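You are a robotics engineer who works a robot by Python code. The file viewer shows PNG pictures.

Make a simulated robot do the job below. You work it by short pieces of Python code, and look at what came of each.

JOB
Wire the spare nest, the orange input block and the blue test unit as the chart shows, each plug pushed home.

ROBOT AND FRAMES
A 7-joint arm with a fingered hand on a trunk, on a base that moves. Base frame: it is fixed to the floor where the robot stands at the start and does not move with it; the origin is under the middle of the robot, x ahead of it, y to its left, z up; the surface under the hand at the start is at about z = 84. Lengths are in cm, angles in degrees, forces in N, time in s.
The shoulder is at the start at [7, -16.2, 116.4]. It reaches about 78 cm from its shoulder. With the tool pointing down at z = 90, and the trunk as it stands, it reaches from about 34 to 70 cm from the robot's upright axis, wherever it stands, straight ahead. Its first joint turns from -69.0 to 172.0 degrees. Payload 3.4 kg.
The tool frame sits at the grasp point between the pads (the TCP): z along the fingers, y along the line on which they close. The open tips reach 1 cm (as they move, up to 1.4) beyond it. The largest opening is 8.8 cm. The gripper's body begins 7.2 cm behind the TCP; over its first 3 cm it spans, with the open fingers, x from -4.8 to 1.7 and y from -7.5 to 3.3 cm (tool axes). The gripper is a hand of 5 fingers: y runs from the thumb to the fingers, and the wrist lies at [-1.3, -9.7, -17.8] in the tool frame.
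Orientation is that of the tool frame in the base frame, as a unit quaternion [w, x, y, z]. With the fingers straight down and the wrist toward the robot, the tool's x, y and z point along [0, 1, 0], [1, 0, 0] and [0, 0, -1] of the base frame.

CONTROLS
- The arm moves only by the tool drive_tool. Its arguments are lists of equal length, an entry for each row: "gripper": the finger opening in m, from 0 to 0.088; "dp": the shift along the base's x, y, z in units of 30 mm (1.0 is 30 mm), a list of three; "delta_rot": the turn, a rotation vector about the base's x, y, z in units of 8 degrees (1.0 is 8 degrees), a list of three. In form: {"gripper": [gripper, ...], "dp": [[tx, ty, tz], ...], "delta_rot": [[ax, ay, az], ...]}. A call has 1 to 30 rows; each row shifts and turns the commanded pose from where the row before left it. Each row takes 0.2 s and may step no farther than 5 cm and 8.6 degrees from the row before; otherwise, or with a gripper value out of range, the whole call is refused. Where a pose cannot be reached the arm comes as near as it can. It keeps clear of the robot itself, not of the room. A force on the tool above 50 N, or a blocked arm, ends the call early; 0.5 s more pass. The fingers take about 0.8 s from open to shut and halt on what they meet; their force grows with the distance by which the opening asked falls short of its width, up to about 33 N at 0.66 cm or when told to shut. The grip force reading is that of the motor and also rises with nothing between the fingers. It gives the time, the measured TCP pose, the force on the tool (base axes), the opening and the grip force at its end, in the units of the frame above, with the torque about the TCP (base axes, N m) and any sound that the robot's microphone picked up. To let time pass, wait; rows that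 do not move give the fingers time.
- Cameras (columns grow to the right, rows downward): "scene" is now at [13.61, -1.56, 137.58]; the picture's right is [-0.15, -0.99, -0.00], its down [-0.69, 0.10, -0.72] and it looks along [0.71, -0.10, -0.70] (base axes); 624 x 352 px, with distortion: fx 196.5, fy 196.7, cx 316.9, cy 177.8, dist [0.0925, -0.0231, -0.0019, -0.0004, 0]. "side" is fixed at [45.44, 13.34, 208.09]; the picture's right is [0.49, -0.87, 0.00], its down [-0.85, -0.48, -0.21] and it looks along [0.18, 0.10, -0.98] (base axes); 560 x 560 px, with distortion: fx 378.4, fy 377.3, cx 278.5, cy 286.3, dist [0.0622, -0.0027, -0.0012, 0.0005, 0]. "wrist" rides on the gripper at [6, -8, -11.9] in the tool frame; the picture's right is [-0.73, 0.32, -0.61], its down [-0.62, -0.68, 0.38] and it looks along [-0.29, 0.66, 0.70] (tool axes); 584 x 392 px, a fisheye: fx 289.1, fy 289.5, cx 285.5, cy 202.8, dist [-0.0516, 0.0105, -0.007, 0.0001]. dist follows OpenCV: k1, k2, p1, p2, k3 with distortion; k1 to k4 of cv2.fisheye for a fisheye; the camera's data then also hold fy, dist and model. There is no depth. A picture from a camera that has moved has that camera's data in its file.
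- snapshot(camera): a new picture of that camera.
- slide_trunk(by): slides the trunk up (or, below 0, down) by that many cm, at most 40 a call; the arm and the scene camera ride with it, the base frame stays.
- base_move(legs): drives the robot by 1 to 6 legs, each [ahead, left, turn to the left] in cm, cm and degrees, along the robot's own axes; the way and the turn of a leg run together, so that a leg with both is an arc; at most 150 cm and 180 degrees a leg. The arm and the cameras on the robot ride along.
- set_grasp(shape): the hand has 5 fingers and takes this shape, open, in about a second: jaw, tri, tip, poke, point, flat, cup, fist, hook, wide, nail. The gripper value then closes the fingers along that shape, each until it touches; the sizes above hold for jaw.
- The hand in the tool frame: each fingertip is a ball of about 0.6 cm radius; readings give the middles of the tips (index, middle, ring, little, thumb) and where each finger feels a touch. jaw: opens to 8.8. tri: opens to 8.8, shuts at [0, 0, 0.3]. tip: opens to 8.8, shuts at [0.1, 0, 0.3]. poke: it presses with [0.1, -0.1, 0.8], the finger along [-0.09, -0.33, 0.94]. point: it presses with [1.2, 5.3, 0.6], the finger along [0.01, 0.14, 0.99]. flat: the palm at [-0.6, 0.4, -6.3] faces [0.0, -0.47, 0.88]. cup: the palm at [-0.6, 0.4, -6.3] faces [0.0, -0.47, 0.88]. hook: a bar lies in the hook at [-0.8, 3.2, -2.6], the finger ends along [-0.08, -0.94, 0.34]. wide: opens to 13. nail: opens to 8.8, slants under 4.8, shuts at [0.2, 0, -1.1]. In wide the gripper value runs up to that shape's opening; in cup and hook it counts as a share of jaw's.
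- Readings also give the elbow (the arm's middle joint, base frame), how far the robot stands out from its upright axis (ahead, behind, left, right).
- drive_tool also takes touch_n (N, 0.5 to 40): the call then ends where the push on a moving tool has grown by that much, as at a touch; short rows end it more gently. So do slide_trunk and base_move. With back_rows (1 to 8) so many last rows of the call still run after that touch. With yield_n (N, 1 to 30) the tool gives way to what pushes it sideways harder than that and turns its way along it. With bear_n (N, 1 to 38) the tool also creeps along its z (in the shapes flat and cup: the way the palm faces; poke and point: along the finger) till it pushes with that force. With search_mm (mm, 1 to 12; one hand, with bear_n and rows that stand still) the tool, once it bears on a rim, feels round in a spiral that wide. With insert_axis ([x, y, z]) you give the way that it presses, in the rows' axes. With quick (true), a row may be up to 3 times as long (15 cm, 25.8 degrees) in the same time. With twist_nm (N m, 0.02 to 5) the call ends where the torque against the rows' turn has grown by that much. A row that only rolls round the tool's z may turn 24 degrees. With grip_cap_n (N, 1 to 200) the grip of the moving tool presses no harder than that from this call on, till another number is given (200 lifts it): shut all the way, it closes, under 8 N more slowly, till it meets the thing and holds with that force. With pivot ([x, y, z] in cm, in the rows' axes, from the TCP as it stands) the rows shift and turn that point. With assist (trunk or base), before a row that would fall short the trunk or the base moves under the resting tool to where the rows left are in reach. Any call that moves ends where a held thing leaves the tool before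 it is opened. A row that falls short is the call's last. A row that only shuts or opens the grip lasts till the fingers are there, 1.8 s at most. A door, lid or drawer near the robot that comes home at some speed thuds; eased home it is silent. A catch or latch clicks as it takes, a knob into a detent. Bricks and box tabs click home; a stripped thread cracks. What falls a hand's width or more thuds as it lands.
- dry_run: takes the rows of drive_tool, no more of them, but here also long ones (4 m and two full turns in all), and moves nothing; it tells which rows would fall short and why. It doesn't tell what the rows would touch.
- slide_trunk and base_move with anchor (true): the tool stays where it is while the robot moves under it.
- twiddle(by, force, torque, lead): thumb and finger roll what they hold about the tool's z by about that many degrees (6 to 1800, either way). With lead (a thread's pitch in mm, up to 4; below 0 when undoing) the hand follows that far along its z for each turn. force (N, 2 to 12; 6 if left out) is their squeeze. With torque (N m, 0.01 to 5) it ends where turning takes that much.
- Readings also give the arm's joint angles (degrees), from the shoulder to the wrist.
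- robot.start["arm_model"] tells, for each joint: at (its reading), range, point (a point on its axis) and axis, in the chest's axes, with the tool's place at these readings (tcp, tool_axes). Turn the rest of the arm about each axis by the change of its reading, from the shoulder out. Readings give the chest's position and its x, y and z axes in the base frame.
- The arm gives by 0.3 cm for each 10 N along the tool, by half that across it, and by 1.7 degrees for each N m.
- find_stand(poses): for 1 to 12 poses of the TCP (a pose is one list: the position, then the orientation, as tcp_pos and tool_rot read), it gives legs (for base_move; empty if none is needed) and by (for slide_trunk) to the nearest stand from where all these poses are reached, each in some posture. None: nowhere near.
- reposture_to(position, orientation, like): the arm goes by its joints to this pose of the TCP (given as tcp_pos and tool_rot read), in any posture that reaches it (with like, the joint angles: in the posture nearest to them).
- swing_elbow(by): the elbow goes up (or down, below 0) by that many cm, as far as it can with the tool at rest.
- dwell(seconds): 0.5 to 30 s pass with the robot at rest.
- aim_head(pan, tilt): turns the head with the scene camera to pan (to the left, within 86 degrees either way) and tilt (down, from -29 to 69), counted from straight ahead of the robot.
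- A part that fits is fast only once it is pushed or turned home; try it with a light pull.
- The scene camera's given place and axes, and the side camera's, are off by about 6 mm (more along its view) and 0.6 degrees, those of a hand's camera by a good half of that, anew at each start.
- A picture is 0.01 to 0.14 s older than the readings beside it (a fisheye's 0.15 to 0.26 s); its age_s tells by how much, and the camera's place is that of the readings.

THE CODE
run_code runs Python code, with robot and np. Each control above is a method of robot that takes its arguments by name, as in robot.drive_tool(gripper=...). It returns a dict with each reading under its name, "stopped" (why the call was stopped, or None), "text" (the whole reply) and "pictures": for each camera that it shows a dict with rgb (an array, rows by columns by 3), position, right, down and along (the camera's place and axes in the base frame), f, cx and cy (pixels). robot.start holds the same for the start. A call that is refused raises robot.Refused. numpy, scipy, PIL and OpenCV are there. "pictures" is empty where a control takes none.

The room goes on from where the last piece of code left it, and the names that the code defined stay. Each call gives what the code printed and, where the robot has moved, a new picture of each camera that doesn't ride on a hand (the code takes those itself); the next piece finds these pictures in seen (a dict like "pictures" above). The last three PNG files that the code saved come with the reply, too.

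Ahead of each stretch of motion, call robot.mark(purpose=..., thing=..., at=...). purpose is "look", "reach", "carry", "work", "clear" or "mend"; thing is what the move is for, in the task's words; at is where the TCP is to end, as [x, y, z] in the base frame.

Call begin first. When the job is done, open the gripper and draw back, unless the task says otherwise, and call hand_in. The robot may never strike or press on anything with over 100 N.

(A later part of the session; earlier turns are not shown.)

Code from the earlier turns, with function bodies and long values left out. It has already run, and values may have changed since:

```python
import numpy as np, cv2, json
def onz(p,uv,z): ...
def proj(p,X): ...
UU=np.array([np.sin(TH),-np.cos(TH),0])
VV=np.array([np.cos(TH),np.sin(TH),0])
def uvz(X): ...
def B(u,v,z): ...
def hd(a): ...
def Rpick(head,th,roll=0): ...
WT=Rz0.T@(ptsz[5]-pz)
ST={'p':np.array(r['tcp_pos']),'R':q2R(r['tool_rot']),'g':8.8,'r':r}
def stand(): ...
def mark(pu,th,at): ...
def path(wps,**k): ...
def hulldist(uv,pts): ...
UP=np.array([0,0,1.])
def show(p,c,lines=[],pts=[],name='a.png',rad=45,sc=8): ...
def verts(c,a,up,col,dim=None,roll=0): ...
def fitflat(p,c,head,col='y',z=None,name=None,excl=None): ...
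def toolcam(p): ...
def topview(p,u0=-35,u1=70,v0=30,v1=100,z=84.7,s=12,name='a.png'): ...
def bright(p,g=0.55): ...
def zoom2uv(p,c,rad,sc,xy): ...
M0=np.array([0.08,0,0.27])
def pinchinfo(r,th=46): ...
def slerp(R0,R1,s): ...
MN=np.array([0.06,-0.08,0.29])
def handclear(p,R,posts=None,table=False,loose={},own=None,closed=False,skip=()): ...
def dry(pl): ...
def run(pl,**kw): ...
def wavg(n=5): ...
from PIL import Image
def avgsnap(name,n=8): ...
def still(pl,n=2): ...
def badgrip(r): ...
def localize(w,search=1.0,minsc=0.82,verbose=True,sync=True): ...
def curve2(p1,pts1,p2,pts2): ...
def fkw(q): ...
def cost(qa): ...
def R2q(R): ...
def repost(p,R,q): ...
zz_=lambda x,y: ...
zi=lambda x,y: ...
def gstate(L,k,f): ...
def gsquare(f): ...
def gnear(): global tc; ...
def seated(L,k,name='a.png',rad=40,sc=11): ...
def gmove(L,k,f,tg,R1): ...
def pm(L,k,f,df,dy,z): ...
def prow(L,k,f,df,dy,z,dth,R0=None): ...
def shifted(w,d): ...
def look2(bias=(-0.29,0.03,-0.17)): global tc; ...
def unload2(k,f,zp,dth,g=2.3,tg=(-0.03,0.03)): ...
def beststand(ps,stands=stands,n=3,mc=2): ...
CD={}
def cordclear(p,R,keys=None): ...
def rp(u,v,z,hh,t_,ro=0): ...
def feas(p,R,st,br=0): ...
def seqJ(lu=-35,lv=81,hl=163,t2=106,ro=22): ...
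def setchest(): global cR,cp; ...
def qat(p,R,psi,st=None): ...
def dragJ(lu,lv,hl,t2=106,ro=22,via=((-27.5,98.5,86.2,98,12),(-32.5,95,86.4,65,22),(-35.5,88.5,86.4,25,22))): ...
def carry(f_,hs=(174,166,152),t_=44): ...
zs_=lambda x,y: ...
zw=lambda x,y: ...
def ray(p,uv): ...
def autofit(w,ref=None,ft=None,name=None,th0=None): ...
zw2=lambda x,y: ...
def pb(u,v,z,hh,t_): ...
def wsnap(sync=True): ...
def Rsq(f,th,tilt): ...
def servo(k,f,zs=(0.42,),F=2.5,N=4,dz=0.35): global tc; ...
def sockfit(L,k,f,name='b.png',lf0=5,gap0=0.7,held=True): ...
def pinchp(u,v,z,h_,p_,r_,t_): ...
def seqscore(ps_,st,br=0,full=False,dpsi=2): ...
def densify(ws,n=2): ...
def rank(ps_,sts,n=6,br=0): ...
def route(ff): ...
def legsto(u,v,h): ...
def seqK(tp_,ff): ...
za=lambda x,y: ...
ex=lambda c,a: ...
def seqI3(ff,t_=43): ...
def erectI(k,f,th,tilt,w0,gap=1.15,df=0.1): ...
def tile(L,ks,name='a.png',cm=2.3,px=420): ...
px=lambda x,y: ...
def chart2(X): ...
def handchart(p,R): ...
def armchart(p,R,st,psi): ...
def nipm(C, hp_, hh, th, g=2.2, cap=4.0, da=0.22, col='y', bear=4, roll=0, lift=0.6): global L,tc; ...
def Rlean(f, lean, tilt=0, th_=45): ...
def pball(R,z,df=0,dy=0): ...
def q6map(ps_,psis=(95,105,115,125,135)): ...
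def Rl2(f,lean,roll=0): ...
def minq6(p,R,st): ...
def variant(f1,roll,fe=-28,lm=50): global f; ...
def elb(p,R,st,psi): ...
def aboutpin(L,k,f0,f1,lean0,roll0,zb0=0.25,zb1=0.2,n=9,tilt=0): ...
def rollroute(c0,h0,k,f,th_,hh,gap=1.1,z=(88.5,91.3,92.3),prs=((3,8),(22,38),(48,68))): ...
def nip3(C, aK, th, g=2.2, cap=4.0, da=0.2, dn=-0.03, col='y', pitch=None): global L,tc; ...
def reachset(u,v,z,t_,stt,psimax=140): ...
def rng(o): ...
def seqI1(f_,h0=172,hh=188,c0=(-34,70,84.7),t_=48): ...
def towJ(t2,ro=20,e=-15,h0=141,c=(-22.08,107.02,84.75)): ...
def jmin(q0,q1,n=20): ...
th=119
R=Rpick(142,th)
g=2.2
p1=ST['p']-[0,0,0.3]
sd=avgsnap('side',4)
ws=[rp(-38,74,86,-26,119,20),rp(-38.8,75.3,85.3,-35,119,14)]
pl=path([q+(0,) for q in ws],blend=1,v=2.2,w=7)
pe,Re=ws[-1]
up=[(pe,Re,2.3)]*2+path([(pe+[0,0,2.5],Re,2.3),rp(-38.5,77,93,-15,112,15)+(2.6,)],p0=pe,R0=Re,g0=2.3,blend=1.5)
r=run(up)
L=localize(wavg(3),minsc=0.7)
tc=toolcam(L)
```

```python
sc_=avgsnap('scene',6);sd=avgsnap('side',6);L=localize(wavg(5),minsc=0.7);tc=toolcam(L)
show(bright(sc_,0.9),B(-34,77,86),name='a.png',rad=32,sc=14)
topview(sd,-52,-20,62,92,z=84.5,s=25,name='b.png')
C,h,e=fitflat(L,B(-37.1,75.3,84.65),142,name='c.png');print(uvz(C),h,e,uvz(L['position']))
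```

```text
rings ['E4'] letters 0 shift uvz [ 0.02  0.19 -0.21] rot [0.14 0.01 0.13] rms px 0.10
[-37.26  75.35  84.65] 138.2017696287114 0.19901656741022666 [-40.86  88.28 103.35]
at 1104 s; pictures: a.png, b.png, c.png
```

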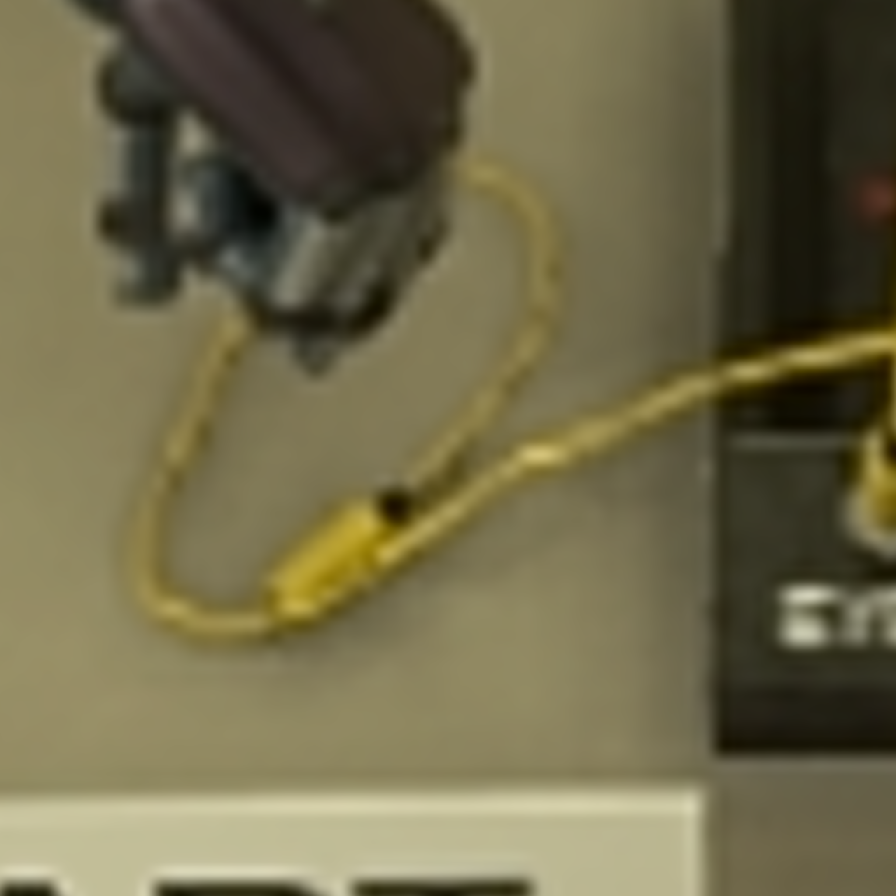

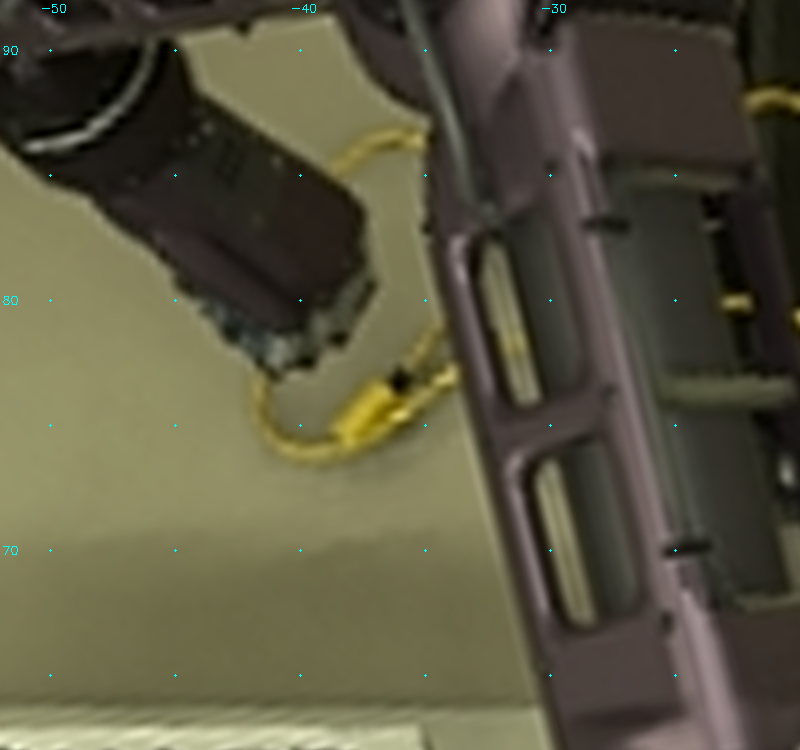

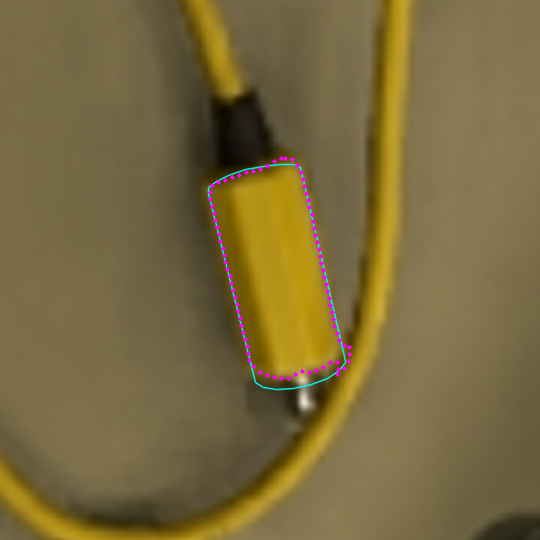

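```python
tv_=lambda x,y:B(-52+x/25,92-y/25,84.5)
p1=[proj(L,tv_(x,y))[0] for x,y in ((264,400),(290,450),(330,465),(365,465),(400,452),(440,426),(490,401),(560,392),(620,382),(700,387))]
pts=[zoom2uv(sc_,B(-34,77,86),32,14,q) for q in ((145,540),(150,595),(215,625),(290,610),(380,560),(460,505),(540,455),(620,425),(700,385),(800,358),(890,340))]
JF=curve2(L,p1,sc_,pts);print(JF)
pts2=[proj(sd,tv_(x,y))[0] for x,y in ((260,390),(275,440),(310,455),(350,443),(400,414),(450,378),(520,345))]
print(curve2(L,p1[:8],sd,pts2))
a_=uvz(hd(h));n_=uvz(hd(h+90));d=JF[:,:3]-uvz(C);print(np.c_[d@a_,d@n_,JF[:,2]].round(2))
```

```text
[[-41.4  75.8  84.2   0.1]
 [-40.4  74.1  84.7   0.1]
 [-38.9  73.8  85.    0.1]
 [-37.5  73.9  85.2   0.2]
 [-36.3  74.7  85.5   0.2]
 [-34.8  75.7  85.6   0.2]
 [-33.   76.8  85.8   0.2]
 [-30.8  77.6  86.5   0.2]
 [-29.   78.2  87.    0.1]
 [-26.8  78.5  87.7   0.1]]
[[-41.4  76.3  84.9   0.1]
 [-40.4  74.1  84.7   0.1]
 [-38.9  73.9  85.1   0.1]
 [-37.6  74.2  85.5   0.1]
 [-36.3  74.8  85.7   0.1]
 [-34.8  75.8  85.7   0.1]
 [-33.   76.9  85.9   0.1]
 [-30.8  77.6  86.6   0.1]]
[[ 2.43 -3.39 84.2 ]
 [ 3.03 -1.51 84.7 ]
 [ 2.25 -0.19 85.  ]
 [ 1.24  0.79 85.2 ]
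 [-0.15  1.15 85.5 ]
 [-1.9   1.6  85.6 ]
 [-3.92  2.21 85.8 ]
 [-5.98  3.31 86.5 ]
 [-7.63  4.26 87.  ]
 [-9.32  5.7  87.7 ]]
at 1104 s; pictures: none, as the robot has not moved
```

```python
th=50;h=138.2;R=Rpick(h,th);C=B(-37.28,75.32,84.65)
CD['J']=np.r_[JF[2:,:3],[[-22,78,90.5],[-19,77,92.5]]]
def pf(a,n,z,R_=None):
    R_=R if R_ is None else R_;c=C+hd(h)*a+hd(h+90)*n;c[2]=z;return c-R_@MN
ws=[rp(-39,80,96,35,98,12),rp(-41,81,95,85,74,5),(pf(-3.5,-5,91),R),(pf(-4.2,-0.9,88),R),(pf(-4.2,-0.65,86.6),R)]
pl=still(path([q+(2.1,) for q in ws],blend=2.5,v=4,w=8.4),1)
print(len(pl),min(handchart(p,R_) for p,R_,_ in pl),min(handclear(p,R_) for p,R_,_ in pl),[(i,cordclear(p,R_,['K1','K','J'])) for i,(p,R_,_) in enumerate(pl) if cordclear(p,R_,['K1','K','J'])]);print(dry(pl))
st=stand();m,o=seqscore([(p,R_) for p,R_,_ in pl],st,1,True);print(m,o[::4])
for t_ in (50,56,62):
  for a,n in ((-4.2,-0.65),(-0.2,-0.2)):
    R_=Rpick(h,t_);print(t_,a,cordclear(pf(a,n,84.8,R_),R_,['K1','K']),uvz(pf(a,n,84.8,R_)+R_@WT).round(1),handclear(pf(a,n,84.8,R_),R_))
```

```text
24 (9.2, 'wrist') (3.1, 'palm/3') [(20, [('K1', 'wrist', 0.2)]), (21, [('K1', 'flange', -1.4)]), (22, [('K1', 'flange', -1.4)]), (23, [('K1', 'flange', -1.4)])]
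True
-0.8769161470169138 [(135, [103, 18, -137, 82, -49, 75, -16]), (140, [108, 14, -138, 87, -63, 75, -28]), (135, [110, 19, -134, 103, -93, 71, -31]), (115, [97, 35, -120, 117, -133, 73, -42]), (75, [46, 53, -64, 114, -137, 53, -101]), (70, [31, 54, -50, 99, -90, 38, -167])]
50 -4.2 [('K1', 'wrist', -1.5)] [-19.4  81.9  97.8] (1.4, 'palm/3')
50 -0.2 [('K1', 'wrist', -3.0)] [-21.7  78.6  97.8] (1.0, 'flange/17')
56 -4.2 [('K1', 'wrist', -2.2)] [-20.3  80.8  99. ] (2.2, 'palm/3')
56 -0.2 [('K1', 'wrist', -3.7)] [-22.7  77.6  99. ] (1.5, 'flange/17')
62 -4.2 [('K1', 'wrist', -2.7)] [-21.4  79.7 100.1] (2.8, 'tmcp/2')
62 -0.2 [('K1', 'wrist', -2.4)] [-23.7  76.4 100.1] (2.2, 'flange/17')
at 1104 s; pictures: scene, side
```

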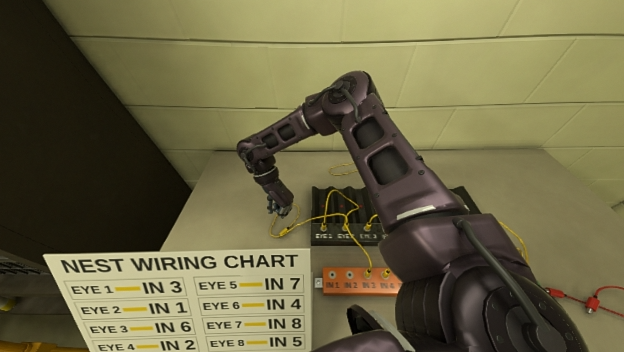

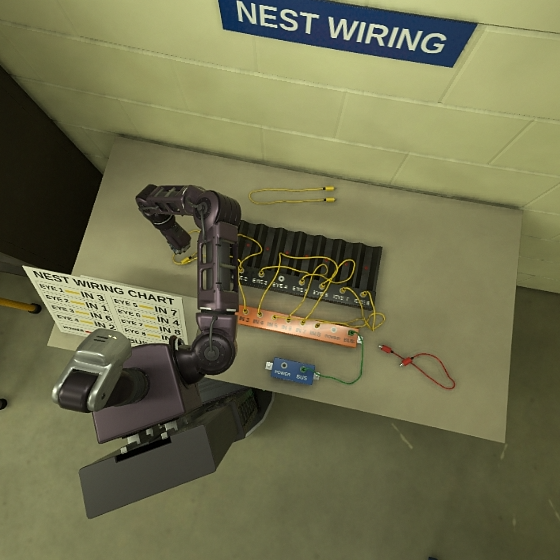

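```python
for t2,ro in ((112,0),(118,0),(118,6)):
    R=Rpick(h-180,t2,ro)
    ws=[(pf(-4.2,-0.65,88),R),(pf(-4.2,-0.65,84.8),R),(pf(-0.2,-0.2,84.8),R),(pf(-1.7,-0.5,87),R),rp(-44,75,87,-42,t2,ro),rp(-48.5,73,85,-40,t2,ro)]
    pl=path([q+(2.1,) for q in ws],blend=1,v=3,w=8);print(t2,ro,len(pl),dry(pl),seqscore(ws,st,1),min(handchart(p,R_) for p,R_,_ in pl),min(handclear(p,R_) for p,R_,_ in pl),[cordclear(p,R_,['K1','J']) for p,R_ in ws[:3]])
```

```text
dry: would fall short: row 11, 12, 13 (row 11: joint 3, 6 at its end (1 is at the shoulder); short by 0.6 cm and 0.0 degrees; no clear posture reaches the last pose from here; it does with the base 10.0 cm ahead and 0.0 to the left; it does with the tool turned by [13.0, -5.0, -6.0] degrees about the base axes; with assist the robot looks for a place from which the rows are in reach)
112 0 14 False -20 (11.7, 'itip') (2.7, 'ipip/2') [[], [('J', 'idip', 0.2)], [('J', 'itip', -0.2)]]
dry: would fall short: row 5, 12, 13 (row 5: joint 3, 6 at its end (1 is at the shoulder); short by 0.8 cm and 3.0 degrees; no clear posture reaches the last pose from here; it does with the base 10.0 cm ahead and 0.0 to the left; it does with the tool turned by [12.0, -5.0, -7.0] degrees about the base axes; with assist the robot looks for a place from which the rows are in reach)
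118 0 14 False -20 (11.7, 'itip') (2.5, 'ipip/2') [[], [('J', 'ipip', 0.2)], [('J', 'idip', -0.2)]]
118 6 13 True 0.6416554474818668 (11.3, 'itip') (2.4, 'ipip/2') [[], [('J', 'ipip', -0.2)], [('J', 'idip', -0.2)]]
at 1104 s; pictures: scene, side
```

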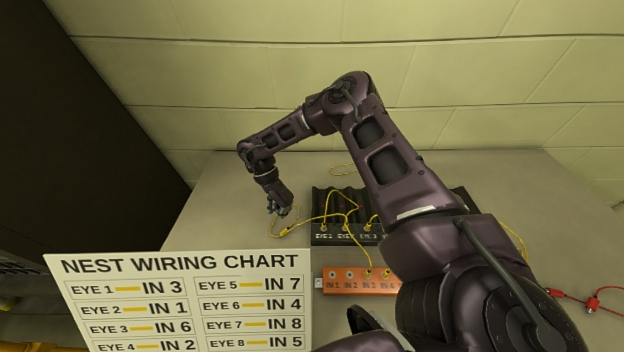

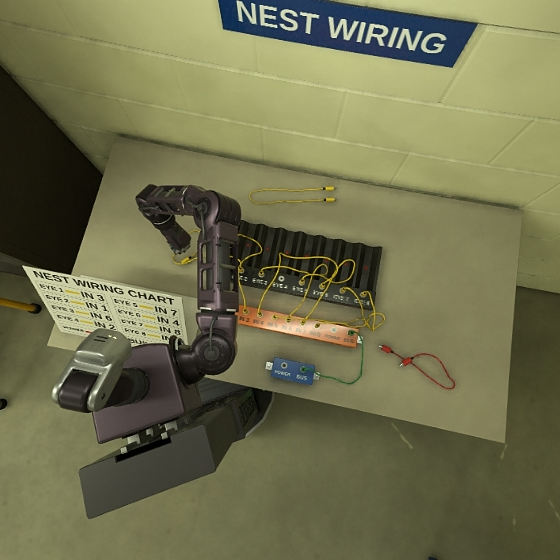

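```python
th=117;R=Rpick(h-180,th,8);g=2.1
pl=path([(pf(-4.4,-0.9,88.5),R,g),(pf(-4.2,-0.65,85.05),R,g),(pf(-2.4,-0.3,85.0),R,g),(pf(-0.2,-0.2,85.0),R,g)],blend=0.5,v=2.4,w=8);pl=still(pl,1);assert dry(pl)
mark('mend','yellow plug lying against its own cord',pl[-1][0])
n1=[i for i,(p,_,_) in enumerate(pl) if p[2]<pl[-1][0][2]+1.5][0]
r=run(pl[:n1]) if n1 else None
r=run(pl[n1:],touch_n=4)
L=localize(wavg(3),verbose=False,minsc=0.7);tc=toolcam(L);ft=np.array(ST['r']['fingertips'])
V=proj(L,verts(C,hd(h),UP,'y'));show(bright(L,0.8),C,[hulldist(V,np.zeros((1,2)))[1]],[proj(tc,ft[[0,4]])],'a.png',rad=60,sc=8)
```

```text
t 1105.3 uvz [-34.89  78.7   86.98] err [-0.3  -0.05  0.13] [-0.29 -0.31  0.04] F [-0.5, 0.4, 0.3] open 2.15 0.1 q [  87.   27. -129.   69.  -45.   77.   -5.] stop None
   | joints allow a turn about the tool's z of: [360.0, -270.0]
t 1107.8 uvz [-37.03  75.19  85.47] err [-0.33 -0.23  0.2 ] [-0.29 -0.43  0.14] F [0.5, 0.1, -0.1] open 2.15 0.0 q [  85.   24. -129.   74.  -46.   72.    1.] stop None
   | joints allow a turn about the tool's z of: [310.0, -130.0]
no rings
at 1108 s; pictures: scene, side, a.png
```

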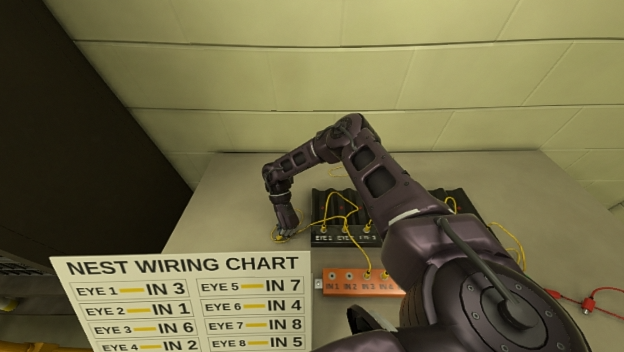

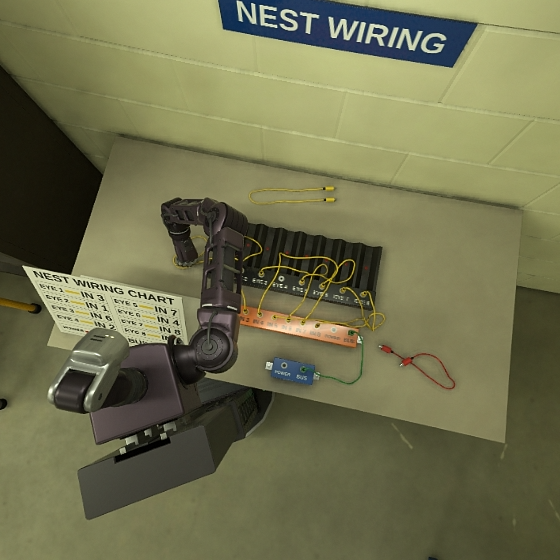

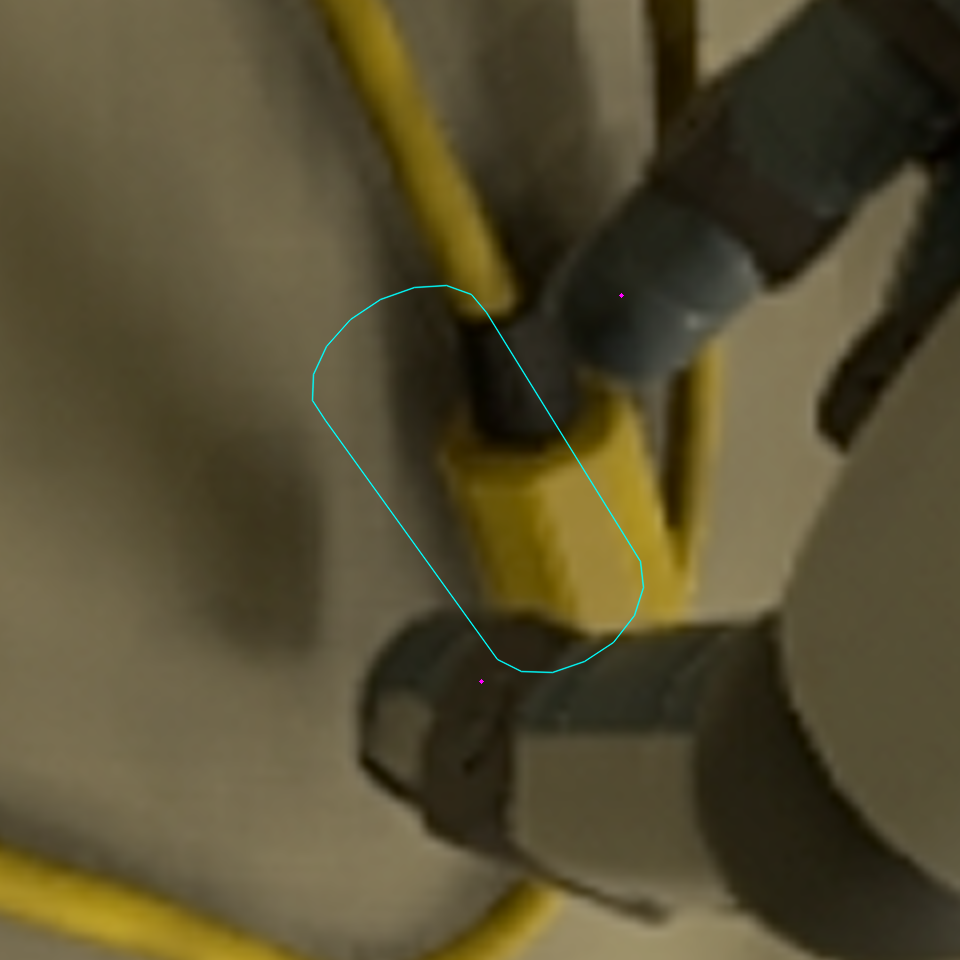

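```python
zz=lambda q:onz(L,zoom2uv(L,C,60,8,q),84.65)[0]
e1,e2,e3=zz((487,312)),zz((527,418)),zz((598,610));d=e3-e1;h2=np.degrees(np.arctan2(-d@UU,d@VV));C2=e2+hd(h2)*1.35;print(uvz(e1),uvz(e2),uvz(e3),h2,uvz(C2))
V=proj(L,verts(C2,hd(h2),UP,'y'));show(bright(L,0.8),C,[hulldist(V,np.zeros((1,2)))[1]],[proj(tc,ft[[0,4]])],'a.png',rad=60,sc=8)
for q in ft[[0,4]]:
    w=L['t']+L['Rt']@q-C2;print('tip a %.2f n %.2f z %.2f'%(w@hd(h2),w@hd(h2+90),w[2]))
sd=avgsnap('side',6);topview(sd,-52,-20,62,92,z=84.5,s=25,name='b.png')
```

```text
[-36.09  75.44  84.65] [-36.82  74.9   84.65] [-38.3   73.84  84.65] 125.77189860075656 [-37.92  74.11  84.65]
tip a -1.58 n 1.20 z 0.13
tip a -0.88 n -2.01 z 0.81
at 1108 s; pictures: a.png, b.png
```

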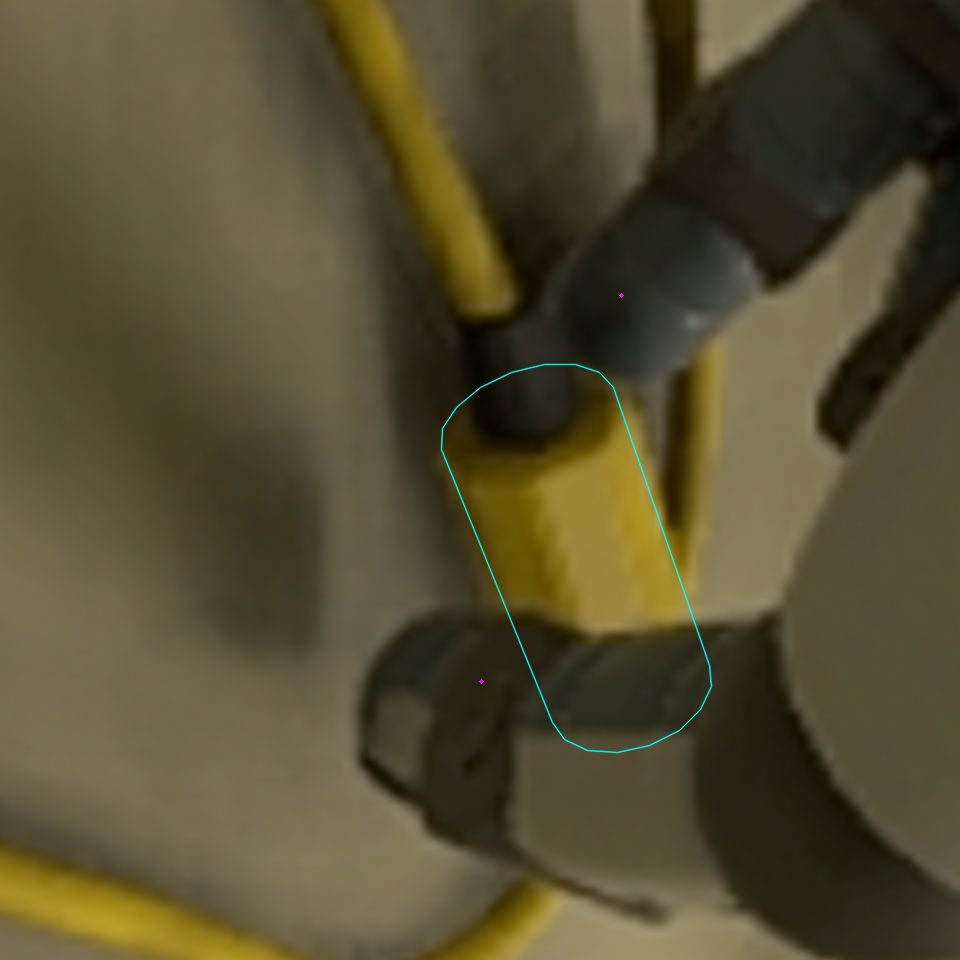

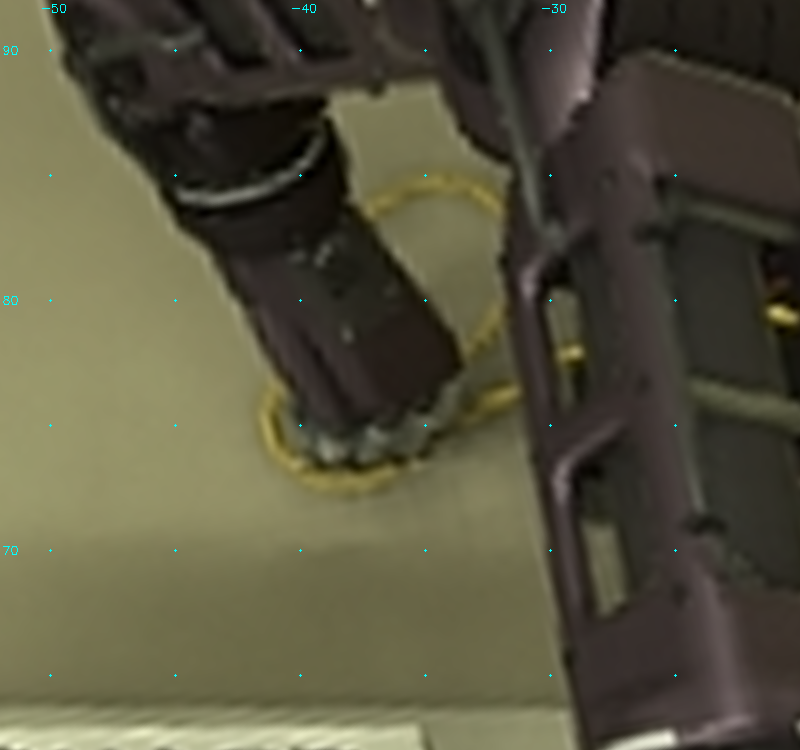

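```python
R1_=Rpick(-50,th,6);m0=ST['p']+ST['R']@MN
m1=m0+hd(h2+90)*0.4+hd(h2)*0.3-[0,0,0.1];m2=m0+hd(h2+90)*0.45+hd(h2)*1.3-[0,0,0.25]
pl=[(m1-slerp(ST['R'],R1_,0.5)@MN,slerp(ST['R'],R1_,0.5),g),((m1+m2)/2-R1_@MN,R1_,g),(m2-R1_@MN,R1_,g),(m2-R1_@MN,R1_,g)];assert dry(pl)
r=run(pl,touch_n=4)
L=localize(wavg(3),verbose=False,minsc=0.7);tc=toolcam(L);ft=np.array(ST['r']['fingertips'])
V=proj(L,verts(C2,hd(h2),UP,'y'));show(bright(L,0.8),C2,[hulldist(V,np.zeros((1,2)))[1]],[proj(tc,ft[[0,4]])],'a.png',rad=60,sc=8)
for q in ft[[0,4]]:
    w=L['t']+L['Rt']@q-C2;print('tip a %.2f n %.2f z %.2f'%(w@hd(h2),w@hd(h2+90),w[2]))
```

```text
t 1109.0 uvz [-37.7   74.36  85.2 ] err [-0.   -0.27  0.17] [-0.01  0.08  0.23] F [-0.6, 0.4, 0.3] open 2.07 0.0 q [  84.   25. -128.   75.  -43.   69.    7.] stop None
   | touch: [[0.29, 1.82, 0.96], -, -, -, -]
   | joints allow a turn about the tool's z of: [230.0, -140.0]
tip a -0.08 n 1.37 z -0.21
tip a 0.14 n -1.92 z 0.36
at 1109 s; pictures: scene, side, a.png
```

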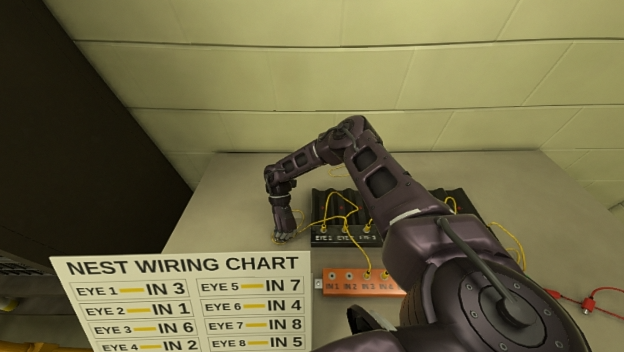

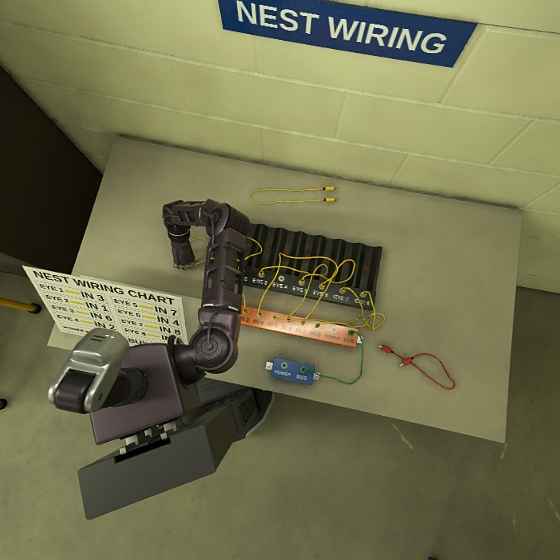

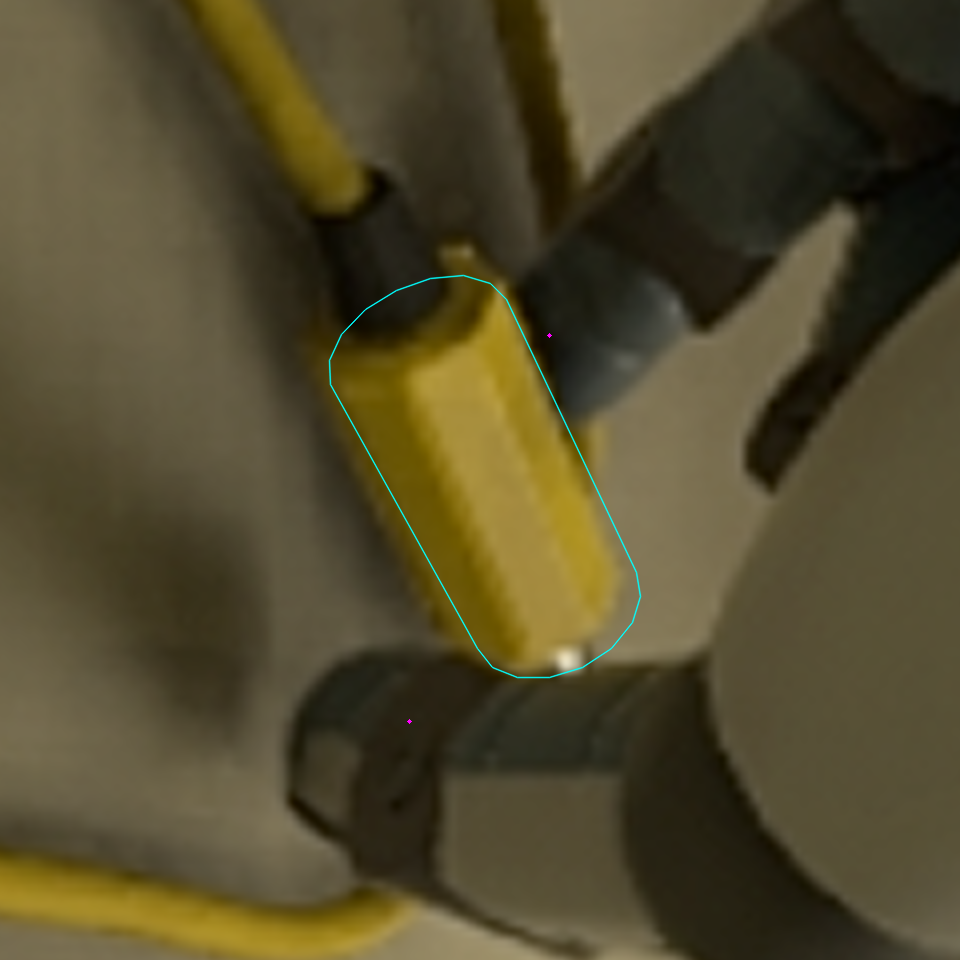

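```python
R=ST['R'];p1=ST['p']+hd(h2+90)*0.1
r=run([(p1,R,0)]*4,bear_n=1.5,insert_axis=[0,0,-1],grip_cap_n=4.2);pinchinfo(r,th)
r=run([(ST['p']-hd(h2)*0.8+[0,0,0.35],R,0),(ST['p']-hd(h2)*1.4+[0,0,0.8],R,0)],grip_cap_n=4.2);pinchinfo(r,th)
if not badgrip(r):
    ws=[rp(-37.8,76,87.3,-47,117,12),rp(-43,75,87.5,-42,118,17),rp(-48.5,73,85.35,-40,118,17)]
    pl=still(path([q+(0,) for q in ws],blend=1,v=2.6,w=7),1);assert dry(pl)
    mark('carry','yellow plug of the EYE2 lead, clear of its cord',pl[-1][0]);r=run(pl,grip_cap_n=4.2);pinchinfo(r,th)
L=localize(wavg(3),verbose=False,minsc=0.7);tc=toolcam(L);Image.fromarray(cv2.resize(bright(L,0.8)['rgb'],None,fx=2,fy=2,interpolation=cv2.INTER_CUBIC)).save('c.png')
```

```text
t 1110.5 uvz [-37.81  74.19  85.24] err [-0.11 -0.15  0.2 ] [ 0.03 -0.04  0.09] F [0.7, -0.6, 0.6] open 0.5 3.0 q [  84.   25. -128.   75.  -43.   69.    7.] stop None
   | mean force: [0.1, -0.42, 2.1]
   | touch: [[0.14, 0.57, 0.46], -, -, -, [-0.05, -0.9, 0.44]]
   | joints allow a turn about the tool's z of: [230.0, -140.0]
   index centre f 0.17 y 0.92 a -0.04 contact-centre f 0.03 y -0.35 a 0.01
   thumb centre f -0.00 y -1.32 a -0.05 contact-centre f 0.10 y 0.42 a -0.14
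t 1111.3 uvz [-36.51  75.17  86.1 ] err [ 0.2  -0.12  0.06] [ 0.01 -0.03 -0.02] F [-0.3, -0.1, 0.2] open 0.49 3.3 q [  85.   28. -128.   76.  -43.   70.    6.] stop None
   | touch: [[0.15, 0.48, 0.43], -, -, -, [-0.03, -0.77, 0.35]]
   | joints allow a turn about the tool's z of: [230.0, -140.0]
   index centre f 0.17 y 0.92 a -0.04 contact-centre f 0.00 y -0.44 a 0.03
   thumb centre f -0.00 y -1.32 a -0.05 contact-centre f 0.03 y 0.55 a -0.08
t 1113.0 uvz [-48.55  72.97  85.67] err [-0.06  0.22  0.07] [-0.22 -0.16 -0.34] F [0.0, 0.2, 0.8] open 0.49 2.9 q [  82.   11. -123.   64.  -48.   67.    4.] stop None
   | touch: [[0.15, 0.6, 0.39], -, -, -, [0.04, -0.82, 0.4]]
   | joints allow a turn about the tool's z of: [240.0, -120.0]
   index centre f 0.17 y 0.92 a -0.04 contact-centre f -0.03 y -0.32 a 0.05
   thumb centre f -0.00 y -1.32 a -0.05 contact-centre f 0.10 y 0.50 a -0.04
no rings
at 1113 s; pictures: scene, side, c.png
```

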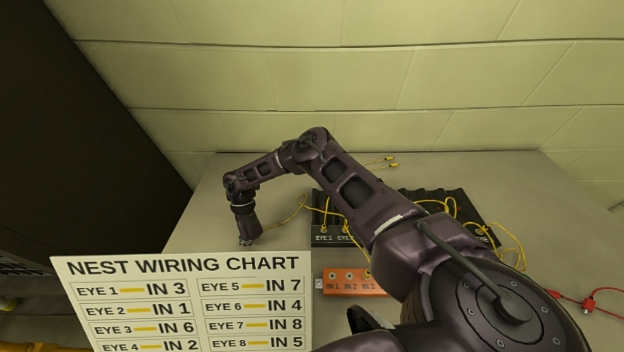

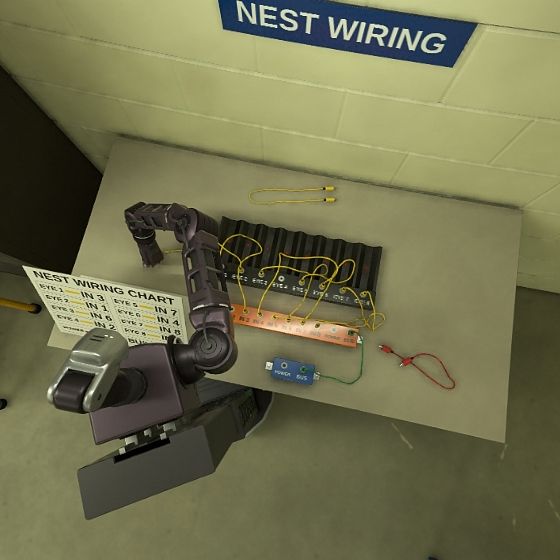

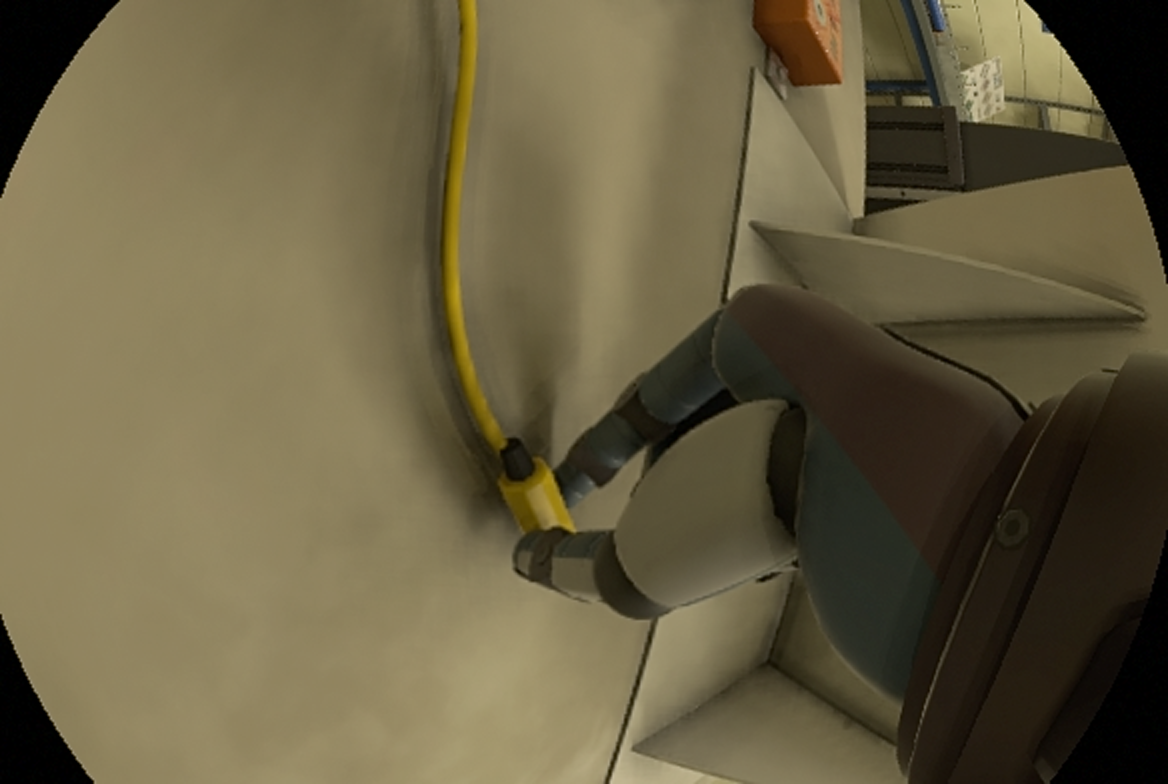

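```python
sc_=avgsnap('scene',6);sd=avgsnap('side',6)
show(bright(sc_,0.9),B(-34,79,87),name='a.png',rad=48,sc=10)
topview(sd,-56,-14,62,96,z=84.5,s=22,name='b.png')
```

```text
at 1113 s; pictures: a.png, b.png
```

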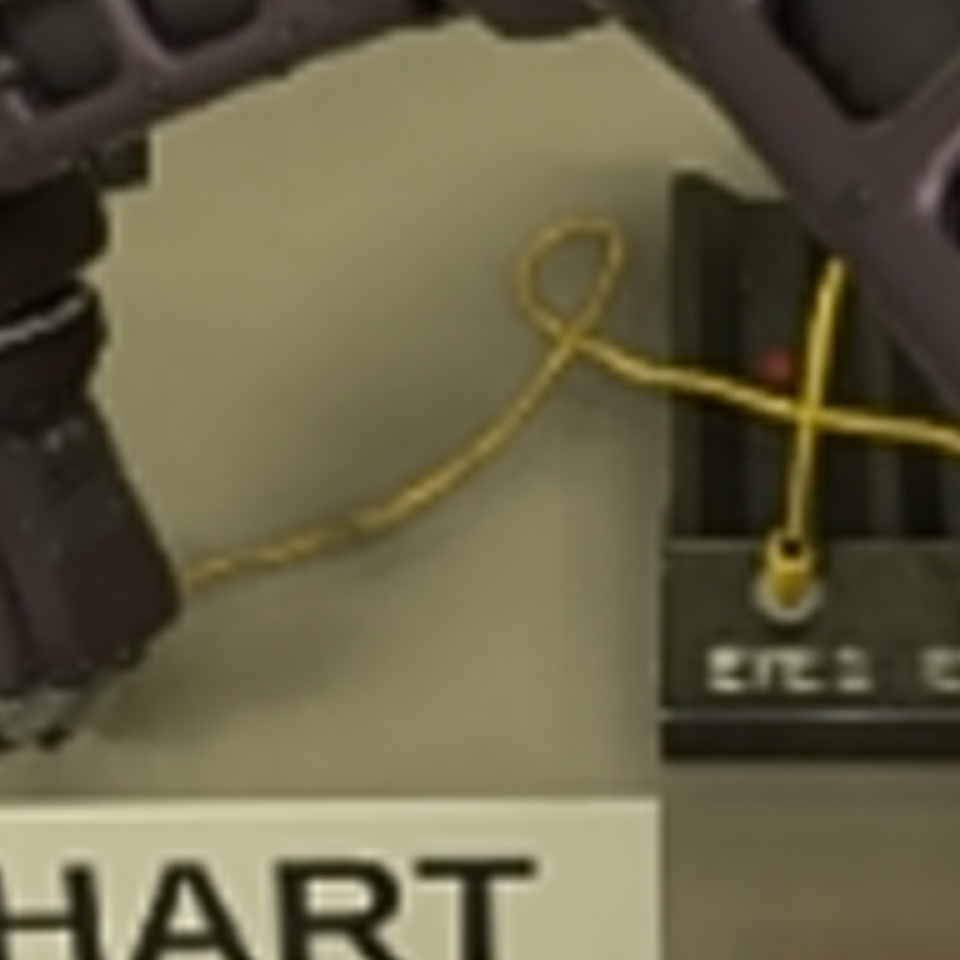

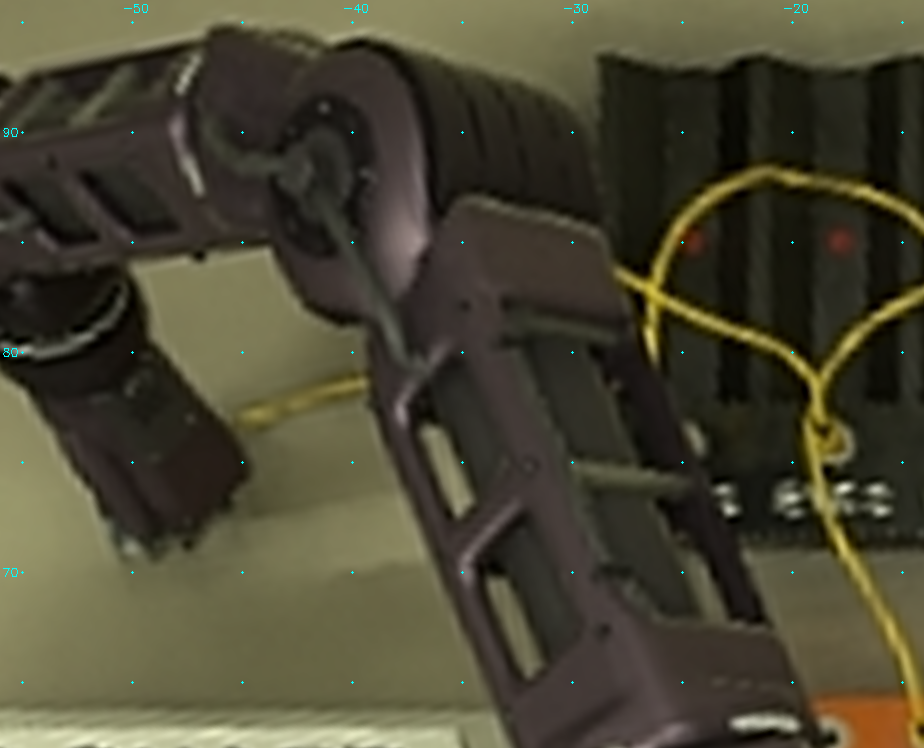

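```python
CD['J']=np.array([[-17.8,75.2,91.5],[-18.5,77.5,92.5],[-21,79.5,90.5],[-25,81,88],[-30,84,86],[-34,87,85]])
pe,Re=ST['p']-[0,0,0.15],ST['R'];th=50
R=Rpick(128,th);ph=B(-48.3,74,84.7)-R@M0-R@np.array([0,0.3,5.5])
ws=[(pe+[0,0,2.8],Re),rp(-46,78,93,-5,108,18),rp(-45,81,95,45,92,12),rp(-45.5,80,93,92,70,4),(ph,R)]
pl=[(pe,Re,2.4)]*2+still(path([q+(2.4,) for q in ws],p0=pe,R0=Re,g0=2.4,blend=2.5,v=4,w=8.4),1)
print(len(pl),min(handchart(p,R_) for p,R_,_ in pl),[(i,cordclear(p,R_,['K1','K','J'])) for i,(p,R_,_) in enumerate(pl) if cordclear(p,R_,['K1','K','J'])]);print(dry(pl))
m,o=seqscore([(p,R_) for p,R_,_ in pl],st,1,True);print(m,[(x,armchart(*pl[i*4][:2],st,x[0])[:2]) for i,x in enumerate(o[::4])])
```

```text
27 (8.3, 'wrist') []
True
5.654494827853821 [((130, [86, 9, -130, 65, -40, 65, 0]), (7.1, 13.7)), ((135, [94, 8, -133, 68, -38, 69, -5]), (8.7, 15.4)), ((145, [103, 3, -140, 68, -48, 75, -27]), (10.3, 16.5)), ((140, [105, 7, -134, 82, -76, 74, -34]), (11.3, 13.9)), ((125, [100, 20, -124, 103, -115, 72, -34]), (11.8, 9.1)), ((95, [72, 40, -98, 115, -151, 66, -61]), (11.8, 8.3)), ((95, [63, 48, -97, 108, -154, 26, -79]), (13.0, 12.7))]
at 1113 s; pictures: scene, side
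```

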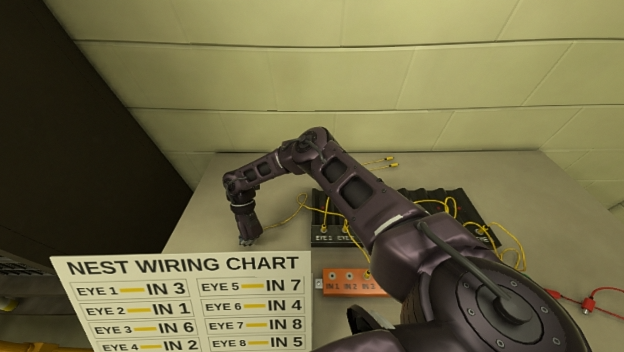

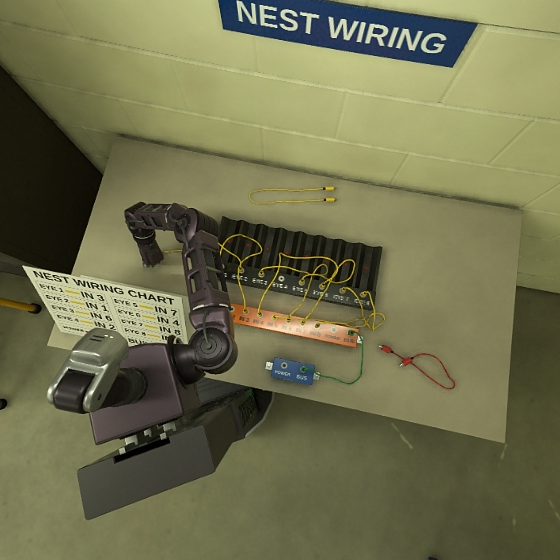

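```python
for i in (14,17,20,23,26): print(i,[(s,armchart(*pl[i][:2],st,s)[1]) for s in (45,60,75,90)],[x[0] for x in feas(*pl[i][:2],st,1)+feas(*pl[i][:2],st,0)][:1])
mark('clear','yellow plug of the EYE2 lead',pl[6][0]);r=run(pl[:7])
mark('reach','yellow plug of the EYE2 lead',ph);r=run(pl[7:17]);print(uvz(r['elbow']))
sd=avgsnap('side',4);topview(sd,-62,-14,62,96,z=84.5,s=20,name='b.png')
sc_=avgsnap('scene',4);show(bright(sc_,0.9),B(-38,79,87),name='a.png',rad=55,sc=8)
```

```text
14 [(45, 7.7), (60, 9.6), (75, 11.4), (90, 11.4)] [130]
17 [(45, 7.1), (60, 8.3), (75, 8.4), (90, 8.4)] [110]
20 [(45, 7.5), (60, 8.2), (75, 8.3), (90, 8.3)] [65]
23 [(45, 10.8), (60, 11.3), (75, 11.6), (90, 11.8)] [45]
26 [(45, 12.2), (60, 12.7), (75, 13.0), (90, 13.2)] [45]
t 1115.6 uvz [-46.26  76.84  92.01] err [ 0.07 -0.15 -0.05] [ 0.14 -0.08 -0.18] F [-0.1, 0.6, -0.5] open 2.42 0.0 q [  92.   10. -124.   67.  -55.   80.  -11.] stop None
   | joints allow a turn about the tool's z of: [20.0, -260.0]
t 1118.1 uvz [-45.09  80.43  94.16] err [-0.12 -0.07 -0.05] [ 0.11  0.12 -0.05] F [0.7, 0.0, -0.4] open 2.42 0.1 q [ 104.   16. -132.  103. -112.   65.  -30.] stop None
   | joints allow a turn about the tool's z of: [80.0, -150.0]
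[-23.25  76.97 129.21]
at 1118 s; pictures: scene, side, b.png, a.png
```

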